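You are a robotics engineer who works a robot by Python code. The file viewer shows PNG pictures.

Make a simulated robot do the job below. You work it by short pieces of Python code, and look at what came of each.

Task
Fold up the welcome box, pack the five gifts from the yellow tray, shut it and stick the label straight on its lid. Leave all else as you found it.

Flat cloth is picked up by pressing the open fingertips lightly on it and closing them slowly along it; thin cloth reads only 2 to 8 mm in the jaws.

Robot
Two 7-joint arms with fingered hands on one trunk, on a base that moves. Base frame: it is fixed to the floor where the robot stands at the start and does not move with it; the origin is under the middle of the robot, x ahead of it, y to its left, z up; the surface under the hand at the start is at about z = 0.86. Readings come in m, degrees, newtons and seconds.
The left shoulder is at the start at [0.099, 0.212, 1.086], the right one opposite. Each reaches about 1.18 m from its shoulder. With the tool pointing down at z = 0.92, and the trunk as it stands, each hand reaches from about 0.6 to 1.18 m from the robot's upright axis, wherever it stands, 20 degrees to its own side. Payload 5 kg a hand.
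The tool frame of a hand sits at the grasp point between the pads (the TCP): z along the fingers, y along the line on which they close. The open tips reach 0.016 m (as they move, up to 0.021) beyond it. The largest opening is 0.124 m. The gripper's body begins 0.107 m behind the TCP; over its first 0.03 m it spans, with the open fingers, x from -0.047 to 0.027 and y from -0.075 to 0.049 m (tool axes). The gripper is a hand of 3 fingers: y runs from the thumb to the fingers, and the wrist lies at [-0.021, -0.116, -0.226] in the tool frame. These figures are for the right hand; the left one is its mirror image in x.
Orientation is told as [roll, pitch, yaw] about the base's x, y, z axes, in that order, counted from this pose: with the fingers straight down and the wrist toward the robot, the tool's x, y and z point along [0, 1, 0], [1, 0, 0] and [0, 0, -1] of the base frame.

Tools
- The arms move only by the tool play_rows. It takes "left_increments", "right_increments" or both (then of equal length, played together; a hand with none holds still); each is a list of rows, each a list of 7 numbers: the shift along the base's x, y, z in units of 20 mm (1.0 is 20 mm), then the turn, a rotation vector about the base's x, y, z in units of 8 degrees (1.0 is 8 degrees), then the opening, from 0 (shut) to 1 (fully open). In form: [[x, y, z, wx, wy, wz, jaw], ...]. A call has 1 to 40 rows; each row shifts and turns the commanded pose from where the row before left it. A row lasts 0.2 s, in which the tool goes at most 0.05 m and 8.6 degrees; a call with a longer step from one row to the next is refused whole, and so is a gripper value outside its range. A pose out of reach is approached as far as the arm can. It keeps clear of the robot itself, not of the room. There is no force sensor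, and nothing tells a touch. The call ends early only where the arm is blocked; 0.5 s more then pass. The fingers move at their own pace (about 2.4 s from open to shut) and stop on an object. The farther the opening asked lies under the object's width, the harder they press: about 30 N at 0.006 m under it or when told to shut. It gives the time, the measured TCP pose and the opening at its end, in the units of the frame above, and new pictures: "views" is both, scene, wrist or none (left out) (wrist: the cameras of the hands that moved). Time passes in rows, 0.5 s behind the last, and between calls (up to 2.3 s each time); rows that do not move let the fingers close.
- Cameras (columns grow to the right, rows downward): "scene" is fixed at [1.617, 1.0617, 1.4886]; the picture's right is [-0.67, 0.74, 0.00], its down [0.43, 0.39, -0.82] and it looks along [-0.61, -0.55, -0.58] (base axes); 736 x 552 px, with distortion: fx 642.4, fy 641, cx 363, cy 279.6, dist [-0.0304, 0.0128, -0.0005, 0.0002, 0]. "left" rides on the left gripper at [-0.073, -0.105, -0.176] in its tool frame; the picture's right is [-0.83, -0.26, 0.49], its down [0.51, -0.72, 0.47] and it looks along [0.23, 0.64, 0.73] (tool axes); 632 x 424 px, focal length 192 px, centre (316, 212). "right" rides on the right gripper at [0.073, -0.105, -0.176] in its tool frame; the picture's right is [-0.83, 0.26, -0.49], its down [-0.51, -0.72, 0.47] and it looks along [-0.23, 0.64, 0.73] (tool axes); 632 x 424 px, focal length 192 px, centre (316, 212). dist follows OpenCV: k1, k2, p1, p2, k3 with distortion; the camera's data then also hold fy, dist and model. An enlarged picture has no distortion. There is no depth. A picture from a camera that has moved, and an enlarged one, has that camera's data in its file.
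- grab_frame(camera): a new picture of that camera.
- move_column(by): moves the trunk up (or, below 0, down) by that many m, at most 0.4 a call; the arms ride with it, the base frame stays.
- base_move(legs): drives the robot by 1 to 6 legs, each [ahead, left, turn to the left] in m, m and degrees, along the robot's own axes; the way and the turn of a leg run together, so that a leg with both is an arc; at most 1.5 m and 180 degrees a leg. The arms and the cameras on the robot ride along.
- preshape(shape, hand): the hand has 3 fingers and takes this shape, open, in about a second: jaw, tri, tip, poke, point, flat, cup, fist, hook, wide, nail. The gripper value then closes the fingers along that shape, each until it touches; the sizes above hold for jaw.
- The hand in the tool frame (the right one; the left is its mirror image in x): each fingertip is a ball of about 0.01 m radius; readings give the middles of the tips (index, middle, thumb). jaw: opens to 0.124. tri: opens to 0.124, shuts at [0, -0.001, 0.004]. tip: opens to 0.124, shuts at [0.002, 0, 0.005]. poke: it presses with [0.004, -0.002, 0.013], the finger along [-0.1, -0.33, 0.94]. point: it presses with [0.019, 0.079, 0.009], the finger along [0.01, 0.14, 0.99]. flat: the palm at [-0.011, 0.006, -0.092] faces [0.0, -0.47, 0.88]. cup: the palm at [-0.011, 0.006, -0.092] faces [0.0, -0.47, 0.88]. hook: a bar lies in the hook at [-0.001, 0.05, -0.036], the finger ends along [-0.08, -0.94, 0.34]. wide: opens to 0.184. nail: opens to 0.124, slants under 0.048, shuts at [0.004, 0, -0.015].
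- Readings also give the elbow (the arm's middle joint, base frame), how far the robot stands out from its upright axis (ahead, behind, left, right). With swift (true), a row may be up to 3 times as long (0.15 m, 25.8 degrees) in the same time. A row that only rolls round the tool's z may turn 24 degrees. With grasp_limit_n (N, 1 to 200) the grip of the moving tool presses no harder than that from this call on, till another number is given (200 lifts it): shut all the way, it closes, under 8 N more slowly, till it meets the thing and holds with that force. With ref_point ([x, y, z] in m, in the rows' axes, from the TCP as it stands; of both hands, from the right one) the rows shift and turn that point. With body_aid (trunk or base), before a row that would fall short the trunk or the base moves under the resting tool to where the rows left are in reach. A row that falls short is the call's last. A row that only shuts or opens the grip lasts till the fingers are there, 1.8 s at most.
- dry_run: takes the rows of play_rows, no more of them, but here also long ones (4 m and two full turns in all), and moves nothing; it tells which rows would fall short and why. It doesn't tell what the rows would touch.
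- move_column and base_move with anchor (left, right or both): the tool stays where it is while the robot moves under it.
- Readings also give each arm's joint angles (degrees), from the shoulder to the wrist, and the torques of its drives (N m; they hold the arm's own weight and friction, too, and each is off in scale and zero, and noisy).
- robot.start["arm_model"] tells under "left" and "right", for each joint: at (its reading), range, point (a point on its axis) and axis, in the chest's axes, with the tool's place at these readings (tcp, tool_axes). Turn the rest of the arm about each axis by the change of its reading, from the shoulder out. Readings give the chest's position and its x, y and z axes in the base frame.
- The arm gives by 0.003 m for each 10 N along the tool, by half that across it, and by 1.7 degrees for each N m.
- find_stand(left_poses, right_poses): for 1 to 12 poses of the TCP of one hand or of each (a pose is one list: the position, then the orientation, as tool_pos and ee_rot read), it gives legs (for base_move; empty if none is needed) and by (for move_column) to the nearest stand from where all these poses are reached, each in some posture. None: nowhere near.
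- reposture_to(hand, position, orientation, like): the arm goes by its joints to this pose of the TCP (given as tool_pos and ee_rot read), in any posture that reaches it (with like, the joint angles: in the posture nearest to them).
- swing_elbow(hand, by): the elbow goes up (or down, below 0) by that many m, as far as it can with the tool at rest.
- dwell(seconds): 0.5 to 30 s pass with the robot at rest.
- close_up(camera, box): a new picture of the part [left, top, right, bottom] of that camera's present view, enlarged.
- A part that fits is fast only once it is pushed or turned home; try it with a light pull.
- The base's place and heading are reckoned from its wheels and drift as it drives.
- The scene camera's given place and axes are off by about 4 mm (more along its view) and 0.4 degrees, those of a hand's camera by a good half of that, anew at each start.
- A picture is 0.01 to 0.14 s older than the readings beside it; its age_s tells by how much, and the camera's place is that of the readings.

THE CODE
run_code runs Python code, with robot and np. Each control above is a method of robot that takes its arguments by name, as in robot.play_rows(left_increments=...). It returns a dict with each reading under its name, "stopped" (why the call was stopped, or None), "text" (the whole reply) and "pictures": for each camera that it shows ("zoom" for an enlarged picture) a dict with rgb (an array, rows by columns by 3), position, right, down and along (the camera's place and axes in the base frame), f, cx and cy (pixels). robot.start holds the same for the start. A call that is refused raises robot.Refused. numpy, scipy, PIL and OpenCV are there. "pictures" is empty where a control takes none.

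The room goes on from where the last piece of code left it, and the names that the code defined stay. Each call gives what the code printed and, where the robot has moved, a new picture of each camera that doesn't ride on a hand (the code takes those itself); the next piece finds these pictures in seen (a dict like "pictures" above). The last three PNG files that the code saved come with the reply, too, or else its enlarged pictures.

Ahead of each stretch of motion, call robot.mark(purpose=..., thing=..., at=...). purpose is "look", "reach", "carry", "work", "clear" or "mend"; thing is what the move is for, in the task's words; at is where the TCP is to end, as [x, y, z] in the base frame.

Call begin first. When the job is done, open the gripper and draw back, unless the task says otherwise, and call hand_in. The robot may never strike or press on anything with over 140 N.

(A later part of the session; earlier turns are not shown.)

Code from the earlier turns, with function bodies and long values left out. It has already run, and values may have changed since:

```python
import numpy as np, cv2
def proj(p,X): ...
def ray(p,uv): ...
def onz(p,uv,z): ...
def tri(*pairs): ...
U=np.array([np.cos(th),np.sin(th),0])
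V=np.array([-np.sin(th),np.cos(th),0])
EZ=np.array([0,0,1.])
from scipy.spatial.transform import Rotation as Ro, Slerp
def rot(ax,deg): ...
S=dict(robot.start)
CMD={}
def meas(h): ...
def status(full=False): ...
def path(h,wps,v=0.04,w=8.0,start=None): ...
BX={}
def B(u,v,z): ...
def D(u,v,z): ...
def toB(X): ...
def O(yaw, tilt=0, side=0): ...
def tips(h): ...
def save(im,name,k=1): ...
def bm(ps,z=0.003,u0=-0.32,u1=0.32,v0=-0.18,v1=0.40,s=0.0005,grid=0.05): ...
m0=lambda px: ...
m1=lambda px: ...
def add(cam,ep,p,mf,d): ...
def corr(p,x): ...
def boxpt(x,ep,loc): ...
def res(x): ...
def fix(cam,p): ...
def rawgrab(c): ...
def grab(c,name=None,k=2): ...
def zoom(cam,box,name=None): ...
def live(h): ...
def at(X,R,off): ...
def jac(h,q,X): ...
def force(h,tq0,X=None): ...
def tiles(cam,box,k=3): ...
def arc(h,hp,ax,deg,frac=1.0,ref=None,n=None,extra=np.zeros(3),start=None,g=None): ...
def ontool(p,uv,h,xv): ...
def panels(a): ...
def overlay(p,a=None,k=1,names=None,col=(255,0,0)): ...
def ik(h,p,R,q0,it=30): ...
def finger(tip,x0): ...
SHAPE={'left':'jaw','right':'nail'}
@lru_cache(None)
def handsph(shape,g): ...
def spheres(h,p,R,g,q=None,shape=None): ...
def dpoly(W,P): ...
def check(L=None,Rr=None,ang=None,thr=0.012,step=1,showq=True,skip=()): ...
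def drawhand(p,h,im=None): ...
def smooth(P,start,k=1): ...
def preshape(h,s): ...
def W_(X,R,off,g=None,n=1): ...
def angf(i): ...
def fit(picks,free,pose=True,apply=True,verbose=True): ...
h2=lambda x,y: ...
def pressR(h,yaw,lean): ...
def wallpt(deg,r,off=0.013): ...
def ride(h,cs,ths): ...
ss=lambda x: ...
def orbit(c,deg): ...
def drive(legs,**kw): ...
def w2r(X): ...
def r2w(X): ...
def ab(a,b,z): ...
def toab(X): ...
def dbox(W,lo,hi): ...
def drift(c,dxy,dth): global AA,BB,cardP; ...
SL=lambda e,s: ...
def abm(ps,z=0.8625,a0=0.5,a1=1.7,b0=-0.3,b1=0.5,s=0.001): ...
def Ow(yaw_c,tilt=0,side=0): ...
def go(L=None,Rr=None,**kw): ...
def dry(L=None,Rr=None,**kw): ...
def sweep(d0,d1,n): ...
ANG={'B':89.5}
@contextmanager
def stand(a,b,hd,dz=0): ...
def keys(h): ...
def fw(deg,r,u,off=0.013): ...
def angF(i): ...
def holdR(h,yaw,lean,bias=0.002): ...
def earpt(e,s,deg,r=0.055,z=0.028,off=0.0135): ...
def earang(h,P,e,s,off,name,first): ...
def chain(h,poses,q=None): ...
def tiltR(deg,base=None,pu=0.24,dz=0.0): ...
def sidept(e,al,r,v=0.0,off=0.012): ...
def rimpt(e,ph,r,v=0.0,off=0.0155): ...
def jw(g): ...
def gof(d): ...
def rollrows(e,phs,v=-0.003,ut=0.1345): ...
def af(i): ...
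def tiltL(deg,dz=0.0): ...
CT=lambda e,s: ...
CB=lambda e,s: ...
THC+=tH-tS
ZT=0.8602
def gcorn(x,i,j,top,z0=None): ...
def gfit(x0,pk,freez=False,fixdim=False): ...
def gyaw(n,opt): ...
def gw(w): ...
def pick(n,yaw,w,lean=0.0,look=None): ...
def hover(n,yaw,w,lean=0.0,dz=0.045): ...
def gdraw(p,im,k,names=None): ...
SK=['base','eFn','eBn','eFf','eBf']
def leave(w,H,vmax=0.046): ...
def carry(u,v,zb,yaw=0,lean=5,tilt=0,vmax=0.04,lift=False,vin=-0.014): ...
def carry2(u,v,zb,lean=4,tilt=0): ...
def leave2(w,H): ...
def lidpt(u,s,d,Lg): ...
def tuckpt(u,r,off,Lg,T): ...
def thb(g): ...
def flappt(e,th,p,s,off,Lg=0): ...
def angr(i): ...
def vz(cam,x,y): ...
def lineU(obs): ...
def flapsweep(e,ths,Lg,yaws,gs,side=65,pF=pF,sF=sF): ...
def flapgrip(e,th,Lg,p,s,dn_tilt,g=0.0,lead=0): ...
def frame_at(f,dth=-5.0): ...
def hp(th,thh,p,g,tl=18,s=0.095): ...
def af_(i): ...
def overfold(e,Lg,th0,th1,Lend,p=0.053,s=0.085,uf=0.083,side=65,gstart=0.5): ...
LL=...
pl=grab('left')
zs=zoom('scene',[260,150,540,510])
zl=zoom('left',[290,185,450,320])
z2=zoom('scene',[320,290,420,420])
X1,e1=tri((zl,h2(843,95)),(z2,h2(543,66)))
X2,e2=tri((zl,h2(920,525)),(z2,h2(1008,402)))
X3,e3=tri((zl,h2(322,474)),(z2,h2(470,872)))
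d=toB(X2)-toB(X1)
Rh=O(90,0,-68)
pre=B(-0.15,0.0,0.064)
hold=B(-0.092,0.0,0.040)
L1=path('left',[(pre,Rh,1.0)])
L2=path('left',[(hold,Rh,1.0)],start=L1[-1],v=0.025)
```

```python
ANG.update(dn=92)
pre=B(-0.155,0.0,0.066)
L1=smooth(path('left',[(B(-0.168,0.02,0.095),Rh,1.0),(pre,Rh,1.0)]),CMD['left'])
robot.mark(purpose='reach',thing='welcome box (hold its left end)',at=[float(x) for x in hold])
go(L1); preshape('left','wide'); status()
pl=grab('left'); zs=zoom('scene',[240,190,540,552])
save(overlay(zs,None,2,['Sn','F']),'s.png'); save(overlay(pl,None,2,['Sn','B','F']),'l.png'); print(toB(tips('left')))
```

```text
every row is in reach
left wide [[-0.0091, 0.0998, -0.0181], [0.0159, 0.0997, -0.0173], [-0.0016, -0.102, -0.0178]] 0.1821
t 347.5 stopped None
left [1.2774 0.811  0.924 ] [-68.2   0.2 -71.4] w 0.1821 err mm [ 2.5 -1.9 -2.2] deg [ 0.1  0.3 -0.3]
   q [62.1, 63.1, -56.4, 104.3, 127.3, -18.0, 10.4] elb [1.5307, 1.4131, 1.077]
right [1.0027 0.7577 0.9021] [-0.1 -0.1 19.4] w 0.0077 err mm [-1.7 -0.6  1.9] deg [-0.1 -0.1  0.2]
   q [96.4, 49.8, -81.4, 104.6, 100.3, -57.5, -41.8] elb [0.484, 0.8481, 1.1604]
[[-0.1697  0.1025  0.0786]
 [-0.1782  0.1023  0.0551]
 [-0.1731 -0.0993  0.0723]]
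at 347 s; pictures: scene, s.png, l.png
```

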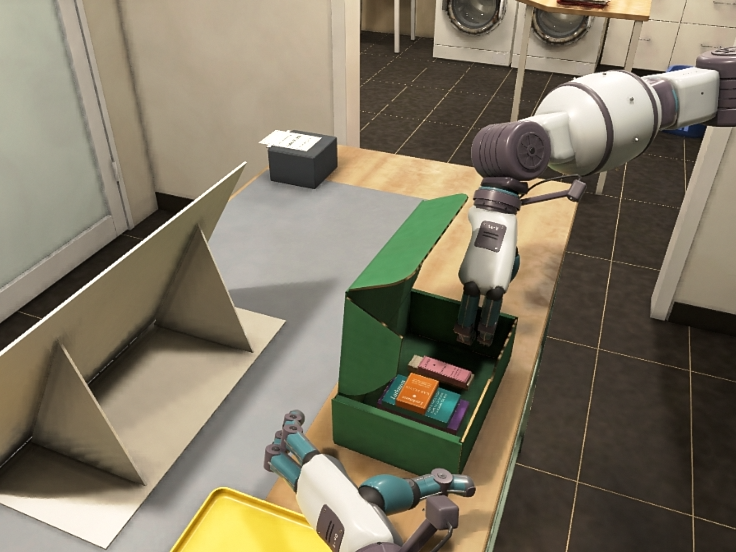

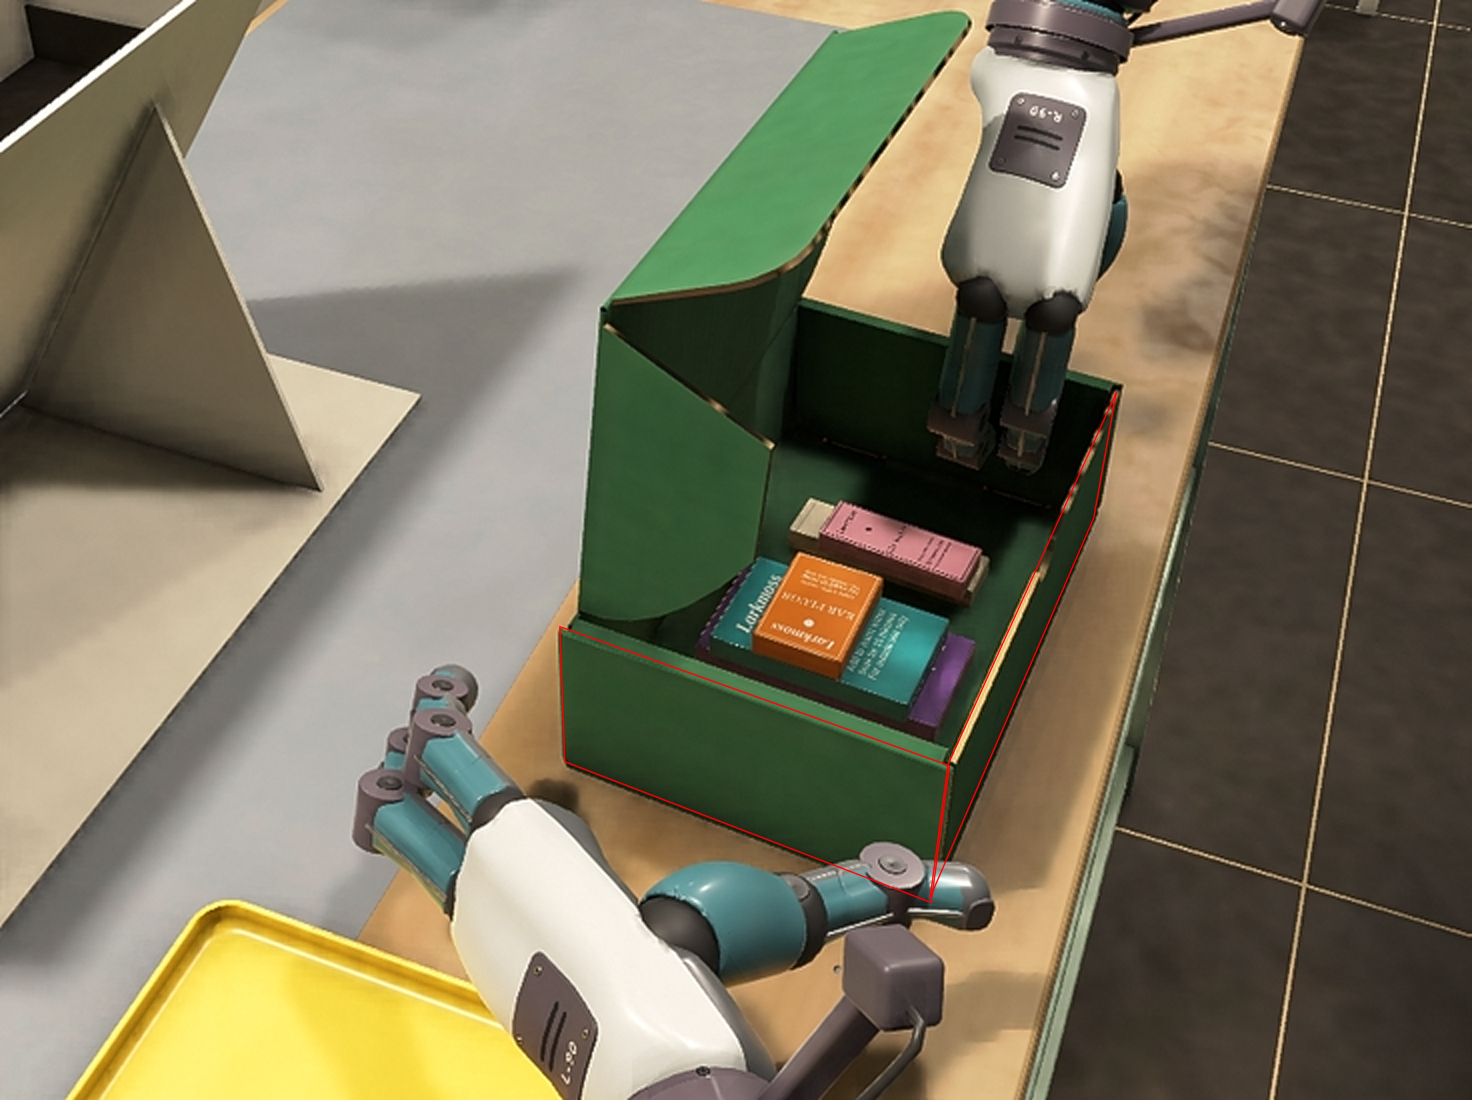

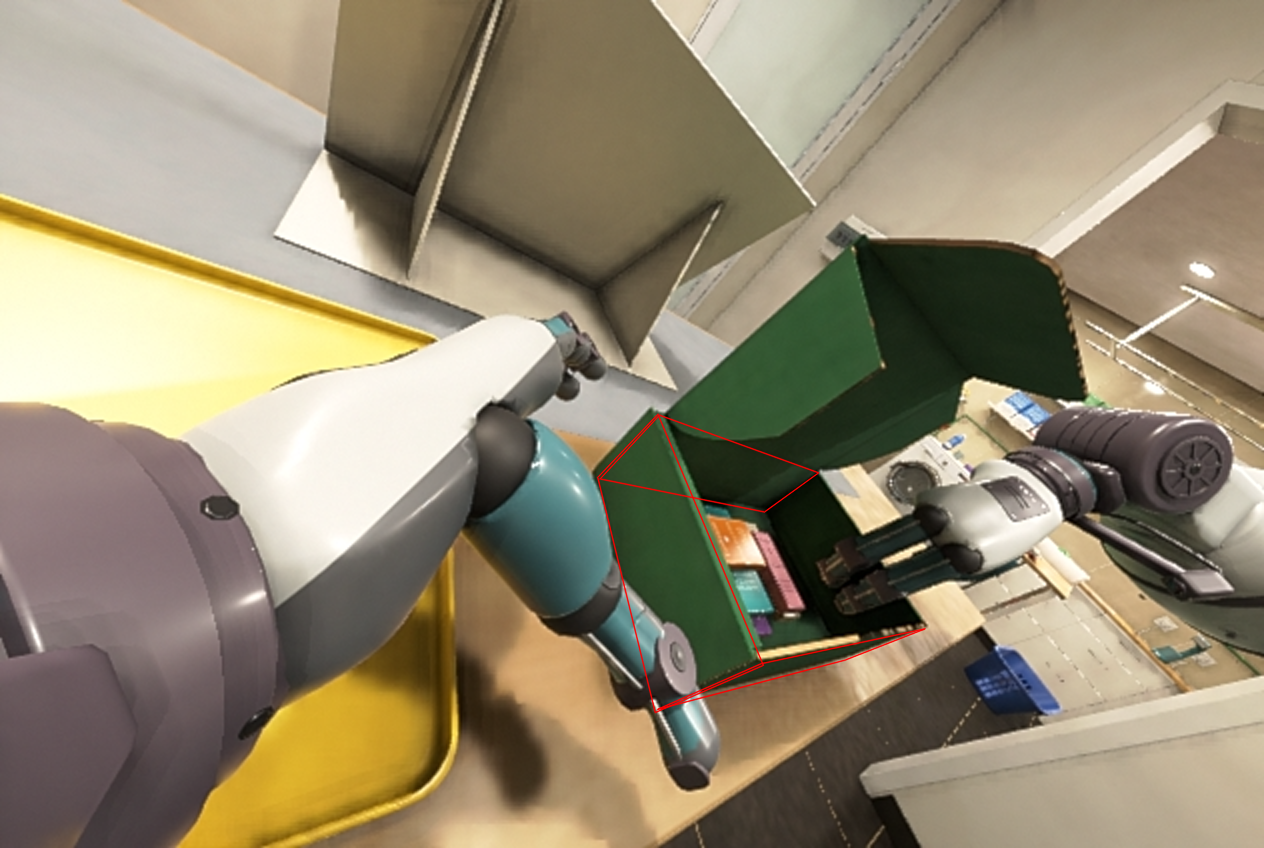

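```python
p,R=meas('left')
for nm,a,b in(('IP',(677,657),(890,863)),('tip',(695,760),(970,895))):
    X,e=tri((pl,h2(*a)),(zs,h2(*b))); print(nm,np.round(R.T@(X-p),4),e)
def ontoolx(cam,uv,x):
    o,d=ray(cam,uv); o=R.T@(o-p); d=R.T@d; return np.round(o+d*(x-o[0])/d[0],4)
print('idx DIP',ontoolx(zs,h2(443,686),-0.02),'PIP',ontoolx(zs,h2(441,722),-0.022),'thumb MCP',ontoolx(zs,h2(793,885),-0.011))
zl=zoom('left',[250,240,410,410]); save(zl['rgb'],'l.png',2)
```

```text
IP [-0.0053 -0.074  -0.0092] [0.0019, 0.0019]
tip [ 0.0038 -0.1041  0.0032] [0.001, 0.001]
idx DIP [-0.02    0.0963 -0.0299] PIP [-0.022   0.0819 -0.0564] thumb MCP [-0.011  -0.0544 -0.0538]
at 347 s; pictures: l.png
```

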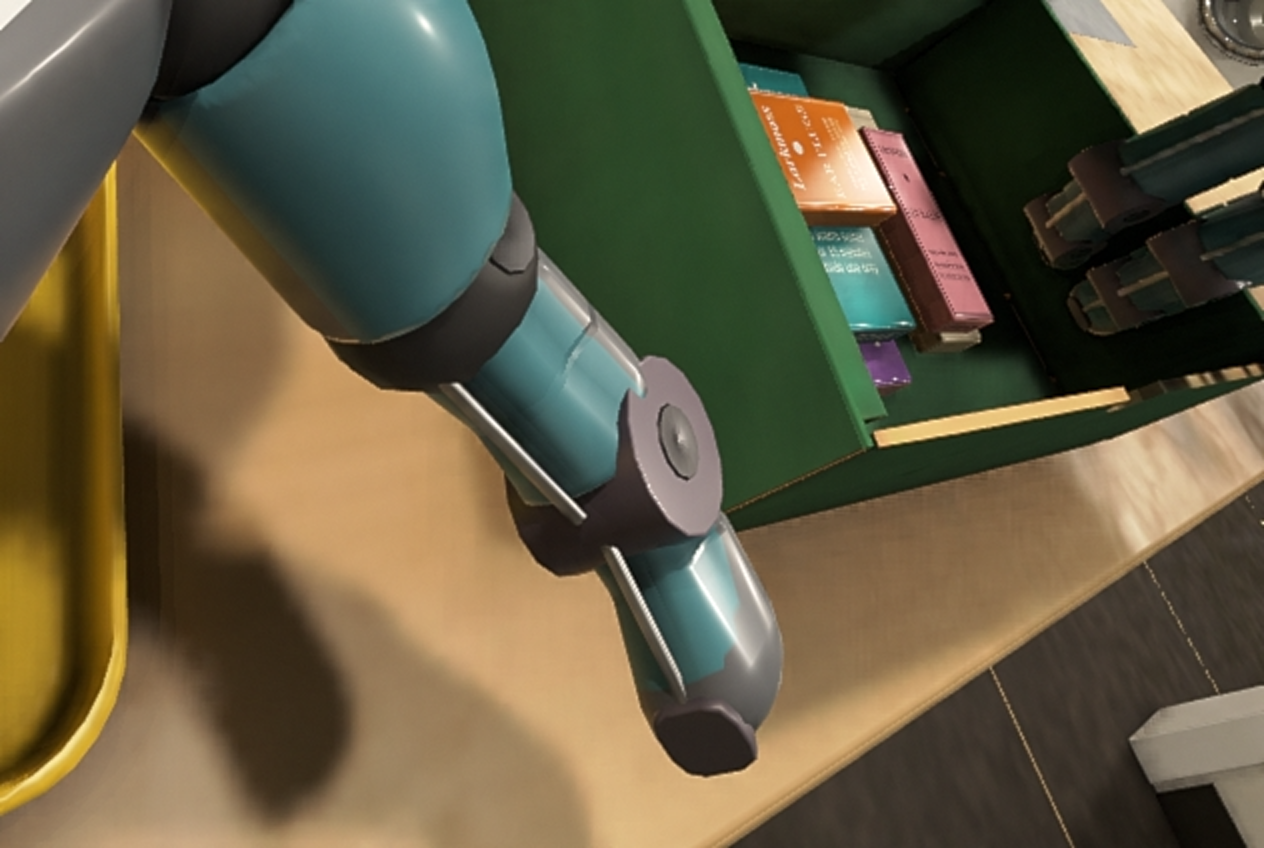

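```python
print('tip',ontoolx(pl,h2(692,748),-0.0016),ontoolx(zs,h2(968,893),-0.0016))
print('IP',ontoolx(pl,h2(677,657),-0.0135),ontoolx(zs,h2(890,863),-0.0135))
print('MCP',ontoolx(pl,h2(615,578),-0.0135),ontoolx(zs,h2(797,884),-0.0135))
print('idx',ontoolx(zs,h2(458,686),-0.009),ontoolx(zs,h2(443,686),-0.0195),ontoolx(zs,h2(441,722),-0.022))
print(np.round(proj(pl,tips('left')[2])*2),np.round(proj(zs,tips('left'))*2))
```

```text
tip [-0.0016 -0.101  -0.0107] [-0.0016 -0.1036 -0.0035]
IP [-0.0135 -0.0752 -0.0284] [-0.0135 -0.0785 -0.0232]
MCP [-0.0135 -0.0516 -0.0617] [-0.0135 -0.0563 -0.0563]
idx [-0.009   0.101  -0.0075] [-0.0195  0.0967 -0.029 ] [-0.022   0.0819 -0.0564]
[685. 754.] [[446. 697.]
 [439. 754.]
 [952. 910.]]
at 347 s; pictures: none, as the robot has not moved
```

```python
wH=0.113; gH=wH/0.184; gJ=wH/0.124
idxL=np.array([-0.009,wH/2+0.0105,0.004]); thL=np.array([0,-(wH/2+0.0105),0.0025])
def rimR(side=-36):
    R=O(90,0,side); d=R@(idxL-thL); ax=np.cross(d,V); ax_n=np.linalg.norm(ax)
    return rot(ax/ax_n,np.degrees(np.arcsin(ax_n/np.linalg.norm(d))))@R
RH=rimR(); zr=0.0855+0.0105
Hv=at(B(-0.1235,-0.067,zr+0.007),RH,thL)
LL=smooth(path('left',[(B(-0.165,0,0.10),Slerp([0,1],Ro.from_matrix([CMD['left'][1],RH]))(0.55).as_matrix(),0.8,3),(Hv+D(-0.006,0,0.008),RH,gH,2),(Hv,RH,gH,1)]),CMD['left'])
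SHAPE['left']='jaw'
Lm=[[p,R,min(1,g*0.184/0.124)] for p,R,g in LL]
check(Lm,None,thr=0.012,skip=SK+['Sf','If','Rf'])
Ls=[0,15,30,45,60,75,90]; Ts=[58,58,58,58,110,100,90]
check([Lm[-1]]*7,None,lambda i:dict(ANG,L=Ls[i],T=Ts[i]),thr=0.012,skip=SK+['Sf','If','Rf','Sn','Rn','In','F','B']); dry(LL)
```

```text
('left', 'L') rows 4-5 min 5 mm at 5 idx3 ['idx3']
('left', 'dn') rows 4-5 min 1 mm at 5 idx3 ['idx3']
('left', 'Sn') rows 5-5 min 10 mm at 5 th2 ['th2']
('left', 'Rn') rows 5-5 min 10 mm at 5 th2 ['th2']
left 6 q [ 84.  63. -69. 118.  58. -44.  74.] elbowB [-0.59   -0.4278  0.2825]
('left', 'L') rows 0-6 min 1 mm at 2 idx3 ['idx3', 'th2']
('left', 'dn') rows 0-6 min 1 mm at 2 idx3 ['idx3', 'th2']
('right', 'df') rows 2-6 min -16 mm at 3 palm ['palm', 'th0', 'th1', 'wrist']
('right', 'L') rows 3-6 min -20 mm at 4 palm ['mid1', 'palm']
('right', 'T') rows 3-5 min -13 mm at 4 palm ['idx1', 'palm']
('left', 'T') rows 4-5 min 6 mm at 5 th2 ['th2']
left 7 q [ 84.  63. -69. 118.  58. -44.  74.] elbowB [-0.5901 -0.4276  0.283 ]
every row is in reach
at 347 s; pictures: scene
```

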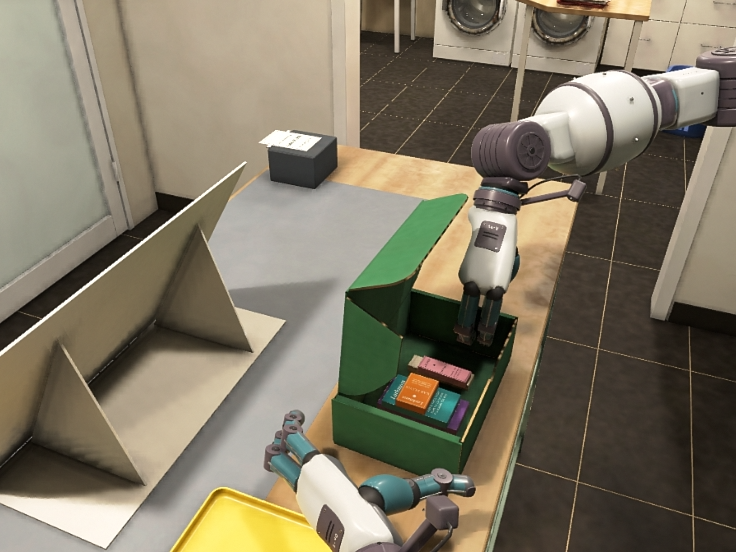

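```python
LL[-1][0]=LL[-1][0]-U*0.002
robot.mark(purpose='reach',thing='welcome box (hold its left rim)',at=[float(x) for x in LL[-1][0]])
go(LL); status(True); print(toB(tips('left')))
pl=grab('left'); zs=zoom('scene',[290,330,490,480])
im=overlay(zs,None,2,['Rn'])
for t in tips('left'):
    uv=(proj(zs,t)+.5)*2-.5; cv2.circle(im,(int(uv[0]),int(uv[1])),3,(0,0,255),-1)
    t2=t.copy(); t2[2]=ZT+0.0855; uv=(proj(zs,t2)+.5)*2-.5; cv2.circle(im,(int(uv[0]),int(uv[1])),3,(255,255,0),-1)
save(im,'s.png')
zl=zoom('left',[250,180,440,360]); im=overlay(zl,None,2,['Rn'])
for t in tips('left'):
    uv=(proj(zl,t)+.5)*2-.5; cv2.circle(im,(int(uv[0]),int(uv[1])),3,(0,0,255),-1)
    t2=t.copy(); t2[2]=ZT+0.0855; uv=(proj(zl,t2)+.5)*2-.5; cv2.circle(im,(int(uv[0]),int(uv[1])),3,(255,255,0),-1)
save(im,'l.png')
```

```text
every row is in reach
t 349.9 stopped None
left [1.2566 0.8057 0.9622] [-36.1   1.7 -67.6] w 0.1136 err mm [ 4.4  0.4 -1. ] deg [-0.1  0.1  0.1]
   q [85.7, 63.4, -71.2, 117.1, 59.1, -42.5, 73.5] elb [1.5519, 1.3611, 1.1513]
   tips [[-0.0088, 0.0656, 0.0049], [0.0151, 0.0655, 0.0056], [0.0004, -0.0692, 0.0025]] tq [33.72, 13.37, 22.01, 8.36, -0.06, 1.44, -0.23]
right [1.003  0.7577 0.902 ] [-0.2 -0.1 19.4] w 0.0077 err mm [-1.4 -0.6  1.8] deg [-0.2 -0.2  0.2]
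   q [96.1, 49.7, -81.6, 104.5, 100.3, -57.3, -42.0] elb [0.4841, 0.8486, 1.1604]
   tips [[0.0086, 0.0122, 0.0042], [-0.0165, 0.0126, 0.0037], [-0.0004, -0.012, 0.0035]] tq [20.22, 6.52, 18.7, 1.52, 0.42, 0.08, -0.19]
[[-0.1294  0.0669  0.1013]
 [-0.1482  0.0652  0.0866]
 [-0.1299 -0.0682  0.1018]]
at 350 s; pictures: scene, s.png, l.png
```

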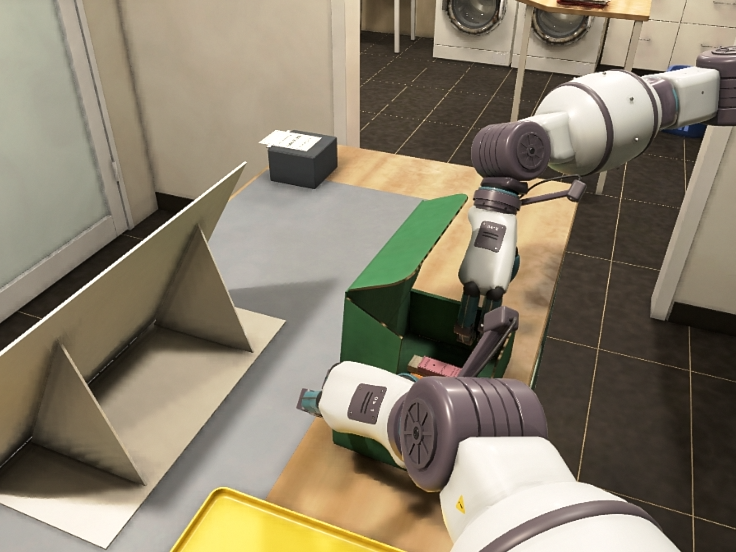

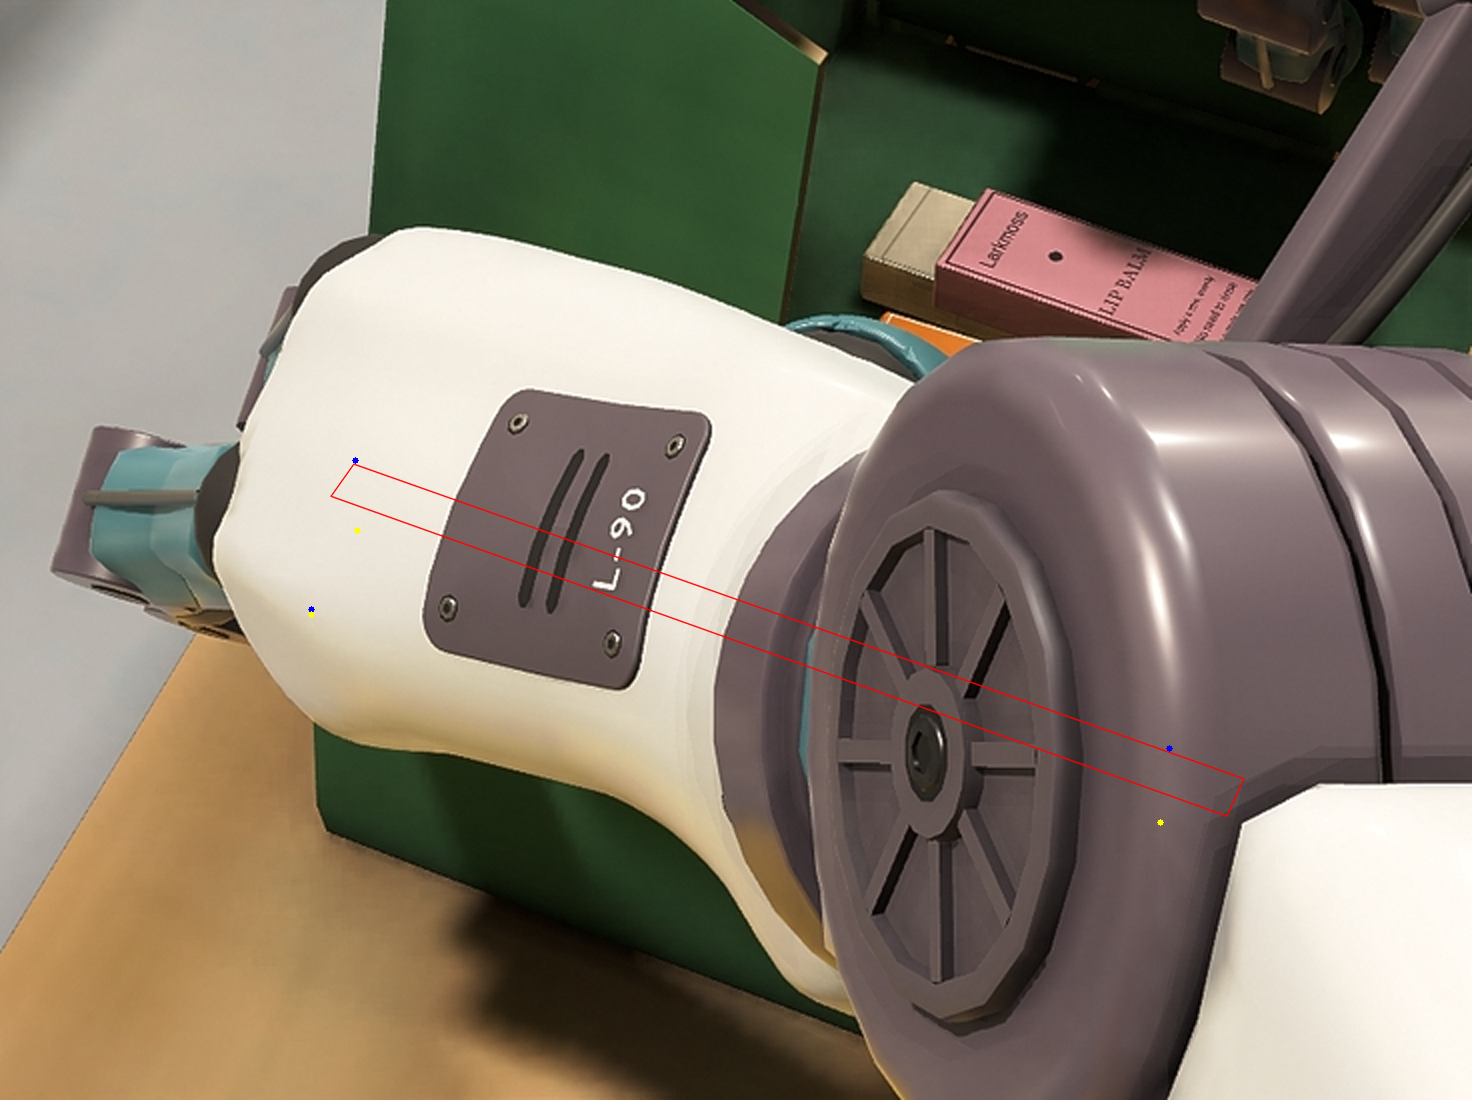

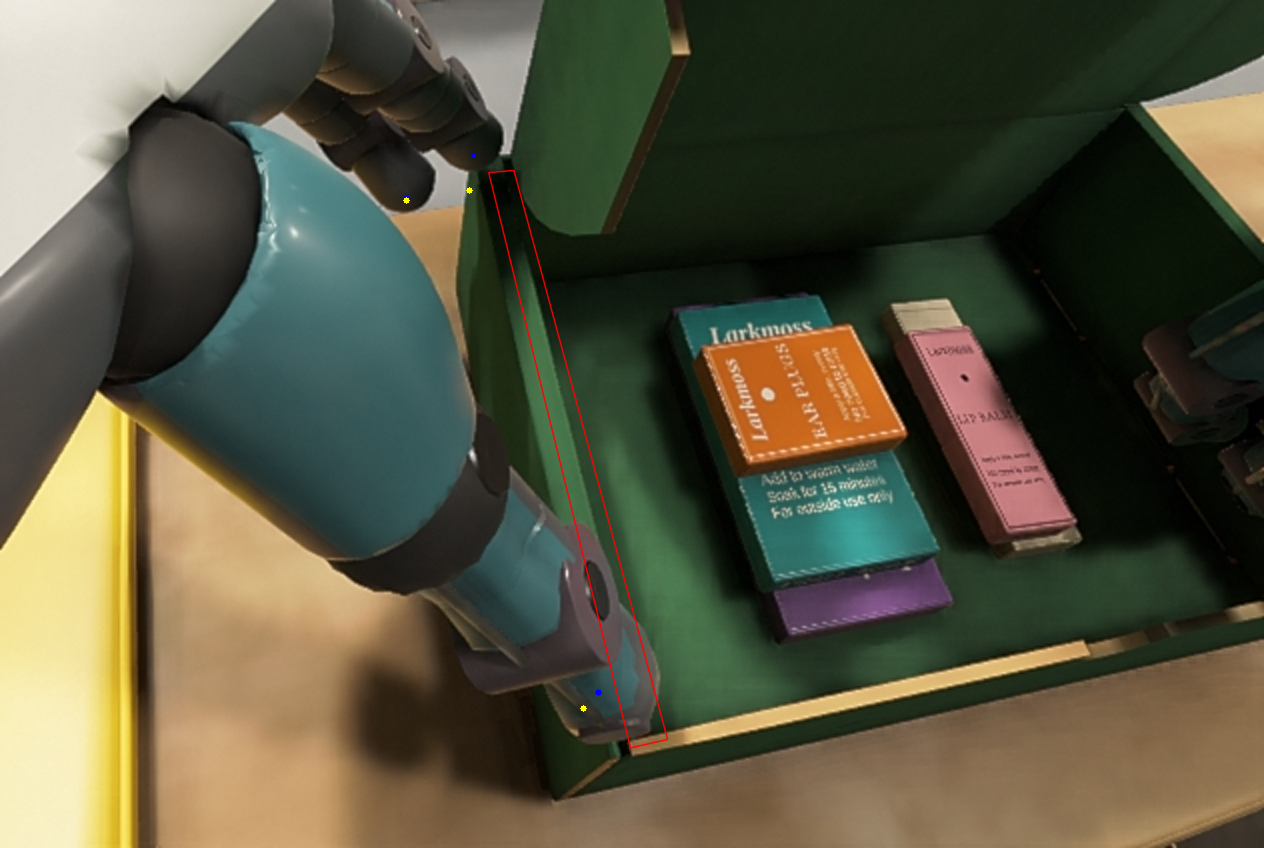

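```python
for nm,uv,z in(('outer front',(615,750),0.083),('outer back',(470,170),0.083),('inner mid',(568,420),0.084),('outer mid',(530,420),0.084),('bottom front',(556,798),0.001),('flap hinge',(512,160),0.085)):
    print(nm,toB(onz(zl,h2(*uv),ZT+z)))
for nm,uv,z in(('thumb',(606,688),0.1018),('idx',(474,140),0.1013)): print(nm,toB(onz(zl,h2(*uv),ZT+z)))
```

```text
outer front [-0.1249 -0.0759  0.083 ]
outer back [-0.1271  0.0767  0.083 ]
inner mid [-0.1173 -0.0069  0.084 ]
outer mid [-0.1268 -0.0055  0.084 ]
bottom front [-0.1243 -0.0759  0.001 ]
flap hinge [-0.1139  0.0776  0.085 ]
thumb [-0.1283 -0.0678  0.1018]
idx [-0.1282  0.0728  0.1013]
at 350 s; pictures: none, as the robot has not moved
```

```python
tq0=np.array(S['left_joint torques']); p,R,g=CMD['left']
LL=path('left',[(p+D(0.0035,0,-0.003),R,0.106/0.184,1),(p+D(0.0035,0,-0.011),R,0.106/0.184,2)])
robot.mark(purpose='work',thing='welcome box (hold its left rim)',at=[float(x) for x in LL[-1][0]])
go(LL); status(True); print(toB(tips('left')),force('left',tq0))
zl=zoom('left',[250,180,440,360]); save(zl['rgb'],'l.png',2)
```

```text
every row is in reach
t 351.0 stopped None
left [1.2533 0.8063 0.9543] [-36.1   2.1 -67.8] w 0.0994 err mm [4.4 2.2 2.1] deg [ 0.3  0.3 -0.1]
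   q [85.2, 63.0, -71.3, 116.8, 59.1, -42.5, 73.3] elb [1.5489, 1.3564, 1.1462]
   tips [[-0.0076, 0.045, 0.007], [0.0151, 0.0537, 0.005], [-0.0004, -0.0448, 0.0068]] tq [30.82, 10.42, 18.76, 7.55, -0.2, 1.06, -0.36]
right [1.003  0.7579 0.902 ] [-0.4  0.  19.2] w 0.0077 err mm [-1.4 -0.4  1.8] deg [-0.4 -0.1 -0. ]
   q [96.1, 49.7, -81.6, 104.4, 100.2, -57.3, -42.0] elb [0.4841, 0.8486, 1.1604]
   tips [[0.0086, 0.0122, 0.0042], [-0.0165, 0.0126, 0.0037], [-0.0004, -0.012, 0.0035]] tq [20.36, 5.46, 19.34, 3.55, 0.85, -0.12, 0.0]
[[-0.1248  0.0447  0.0913]
 [-0.1447  0.0518  0.0792]
 [-0.1255 -0.0454  0.0905]] [-4.  -4.   7.3]
at 351 s; pictures: scene, l.png
```

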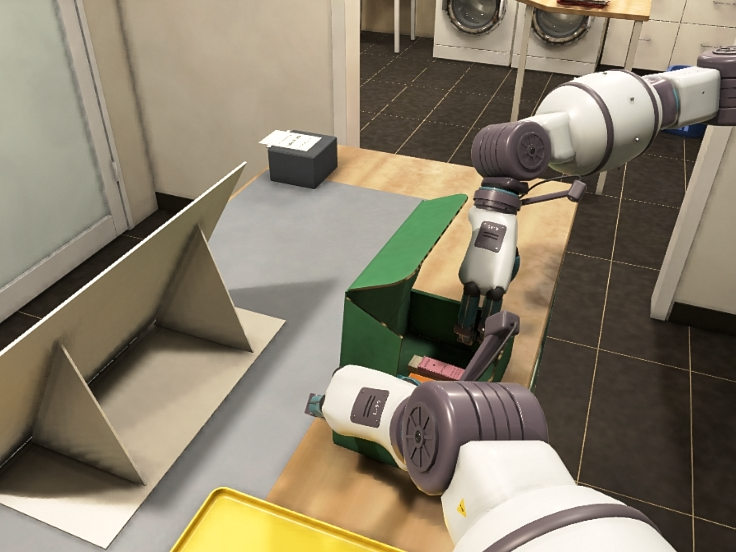

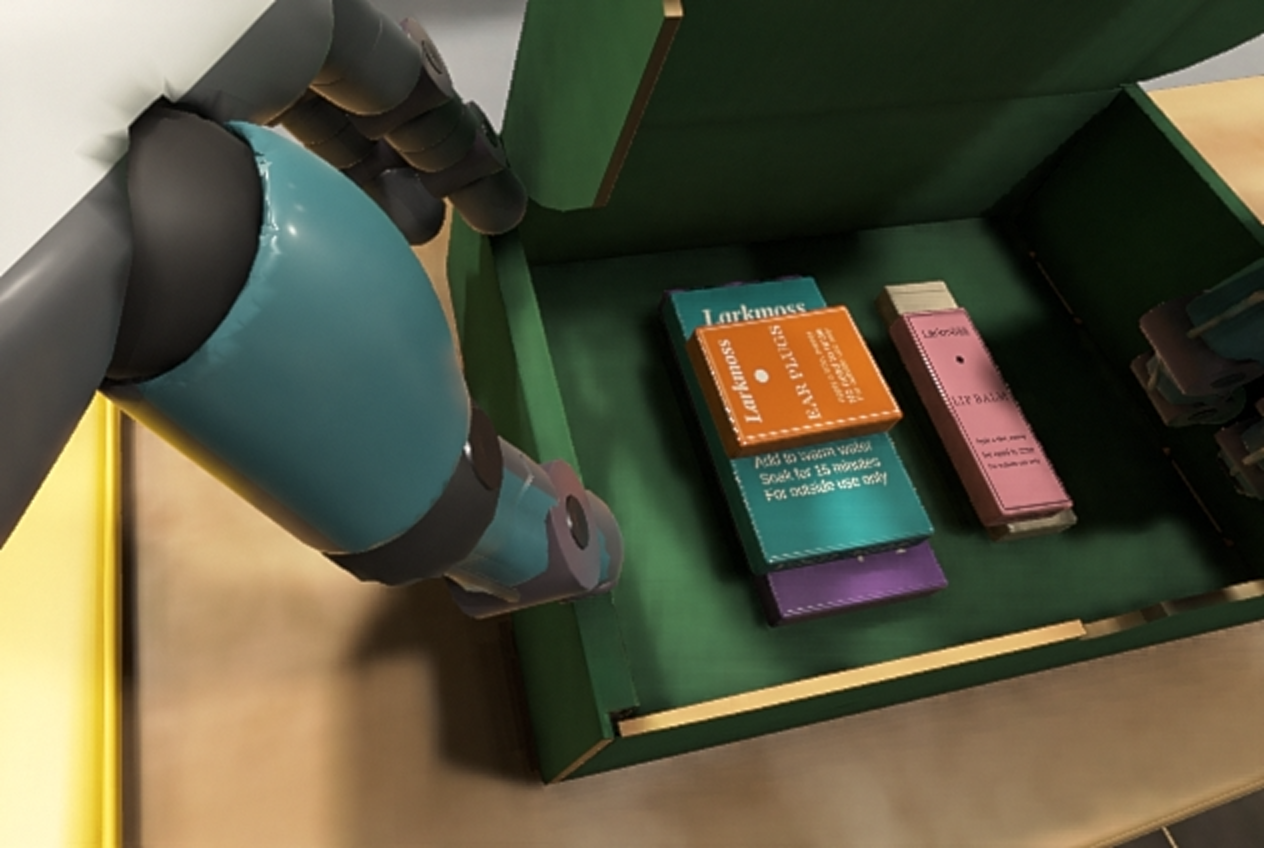

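```python
CMDL_model=list(CMD['left'])
from contextlib import contextmanager
@contextmanager
def leftmodel(g):
    sv=CMD['left'][2]; CMD['left'][2]=g
    try: yield
    finally: CMD['left'][2]=sv
Lg=6.7; ANG.update(L=Lg)
def planR(tl,pp=0.043,sp=0.106,Lend=48,frac=1.0):
    p,R,g=CMD['right']
    Gq=flapgrip(1,0,Lg,0.10,sp+0.054*np.tan(np.radians(tl)),tl); Gp=flapgrip(1,0,Lg,pp,sp,tl)
    Rm=Slerp([0,1],Ro.from_matrix([R,Gp[1]]))
    P=path('right',[(p+EZ*0.003,R,0.25,3),(p+D(0.0,0,0.03),R,0.42,2),(p+D(0.005,0,0.08),R,0.5,2)])
    P+=smooth(path('right',[(B(0.16,-0.02,0.17),Rm(0.3).as_matrix(),0.5),(B(0.215,0.025,0.215),Rm(0.7).as_matrix(),0.5),(Gq[0],Gq[1],0.45)],start=P[-1]),P[-1])
    n1=len(P); P+=path('right',[(Gp[0],Gp[1],0.25,3)],start=P[-1]); n2=len(P)
    A=[dict(ANG)]*n2
    for t in [3,9,16,24,32,40,48,56,64,72,80,87,93]:
        Li=np.interp(t,[0,60],[Lg,3]); P.append(flapgrip(1,t,Li,pp,sp,tl)); A.append(dict(ANG,df=t,L=Li))
    n3=len(P)
    for Li in np.linspace(3,Lend,8)[1:]:
        x=flapgrip(1,93,Li,pp,sp,tl+(Li-3)*(1-frac)); P.append(x); A.append(dict(ANG,df=93,L=Li))
    return P,A,(n1,n2,n3)
for tl,fr in((45,0.95),(32,0.65),(20,0.4)):
    P,A,ns=planR(tl,frac=fr); print('tilt',tl,ns,len(P))
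    with leftmodel(0.6): check(None,P,lambda i:A[i],thr=0.01,skip=SK+['Sn','Rn','In','dn','df'])
    dry(None,P)
```

```text
tilt 45 (20, 23, 36) 43
('right', 'Sf') rows 0-1 min 2 mm at 0 th2 ['th2']
('right', 'If') rows 0-1 min -0 mm at 0 idx3 ['idx3']
('right', 'T') rows 7-11 min 3 mm at 8 mid1 ['idx1', 'mid1', 'palm']
('right', 'IK') rows 33-39 min -153 mm at 37  ['']
('left', 'L') rows 38-42 min 4 mm at 42 idx3 ['idx2', 'idx3']
right 43 q [  48.   20.  -59.  117.  -64. -108.  162.] elbowB [ 0.3784 -0.4214 -0.0143]
every row is in reach
tilt 32 (21, 24, 37) 44
('right', 'Sf') rows 0-1 min 2 mm at 0 th2 ['th2']
('right', 'If') rows 0-1 min -0 mm at 0 idx3 ['idx3']
('right', 'T') rows 7-11 min 3 mm at 8 mid1 ['idx1', 'mid1', 'palm']
('right', 'IK') rows 34-36 min -60 mm at 35  ['']
('left', 'L') rows 39-43 min 4 mm at 43 idx3 ['idx2', 'idx3']
right 44 q [  42.   16.  -52.  117.  -68. -101.  159.] elbowB [ 0.3502 -0.4608 -0.0386]
every row is in reach
tilt 20 (21, 24, 37) 44
('right', 'Sf') rows 0-1 min 2 mm at 0 th2 ['th2']
('right', 'If') rows 0-1 min -0 mm at 0 idx3 ['idx3']
('right', 'T') rows 7-10 min 4 mm at 8 mid1 ['idx1', 'mid1', 'palm']
('right', 'IK') rows 29-36 min -47 mm at 31  ['']
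('left', 'L') rows 39-43 min 4 mm at 43 idx3 ['idx2', 'idx3']
right 44 q [ 50.  21. -61. 117. 118. 109. -16.] elbowB [ 0.385  -0.4109 -0.007 ]
every row is in reach
at 351 s; pictures: scene
```

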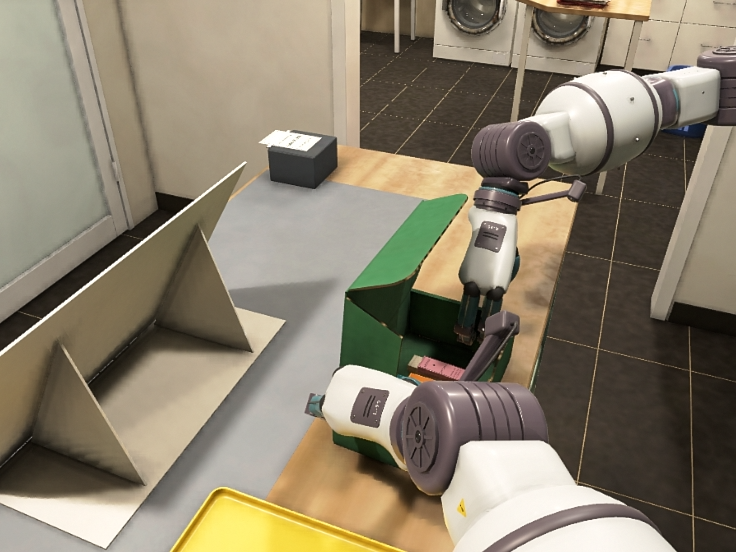

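```python
tl=44; pp=0.043; sp=0.104
p,R,g=CMD['right']
Gq=flapgrip(1,0,Lg,0.092,sp+0.049*np.tan(np.radians(tl)),tl); Gp=flapgrip(1,0,Lg,pp,sp,tl)
Rm=Slerp([0,1],Ro.from_matrix([R,Gp[1]]))
P=path('right',[(p+EZ*0.003,R,0.25,3),(p+D(0.0,-0.002,0.03),R,0.42,2),(p+D(0.003,-0.010,0.078),R,0.5,2)])
P+=smooth(path('right',[(B(0.16,-0.052,0.16),Rm(0.25).as_matrix(),0.5),(B(0.208,0.0,0.215),Rm(0.7).as_matrix(),0.5),(Gq[0],Gq[1],0.5)],start=P[-1]),P[-1])
import io,contextlib
with leftmodel(0.6): check(None,P,thr=0.012,skip=SK+['Sn','Rn','In','dn'])
```

```text
('right', 'Sf') rows 0-1 min 2 mm at 0 th2 ['th2']
('right', 'If') rows 0-2 min -0 mm at 0 idx3 ['idx3']
right 21 q [100.  68. -77. 113.  77. -30.  64.] elbowB [ 0.6743 -0.4046  0.3566]
at 351 s; pictures: none, as the robot has not moved
```

```python
robot.mark(purpose='clear',thing='welcome box (right wall)',at=[float(x) for x in P[6][0]])
go(None,P[:7],grasp_limit_n=200)
robot.mark(purpose='reach',thing='welcome box (right dust flap)',at=[float(x) for x in Gp[0]])
go(None,P[7:]); status()
pl=grab('left'); pr=grab('right'); zs=zoom('scene',[290,130,570,420])
save(overlay(zs,None,2,['L','T','dn','df','Sf']),'s.png'); save(overlay(pl,None,2,['L','T','dn','df','If','B','F']),'l.png'); save(overlay(pr,None,2,['L','T','dn','df','Sf','F']),'r.png')
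```

```text
every row is in reach
every row is in reach
t 356.4 stopped None
left [1.2528 0.8033 0.9523] [-36.1   2.1 -67.8] w 0.1058 err mm [ 3.9 -0.8  0.1] deg [ 0.3  0.3 -0.1]
   q [86.7, 63.1, -72.9, 116.9, 58.3, -41.9, 74.5] elb [1.5494, 1.3546, 1.1504]
right [0.9513 0.6375 1.0959] [ 46.3  -6.6 -71.1] w 0.0613 err mm [-1.1 -0.1  1.2] deg [ 0.2 -0.2  0.1]
   q [102.4, 68.9, -79.3, 113.1, 77.5, -29.5, 63.7] elb [0.3608, 0.9277, 1.2232]
at 356 s; pictures: scene, s.png, l.png, r.png
```

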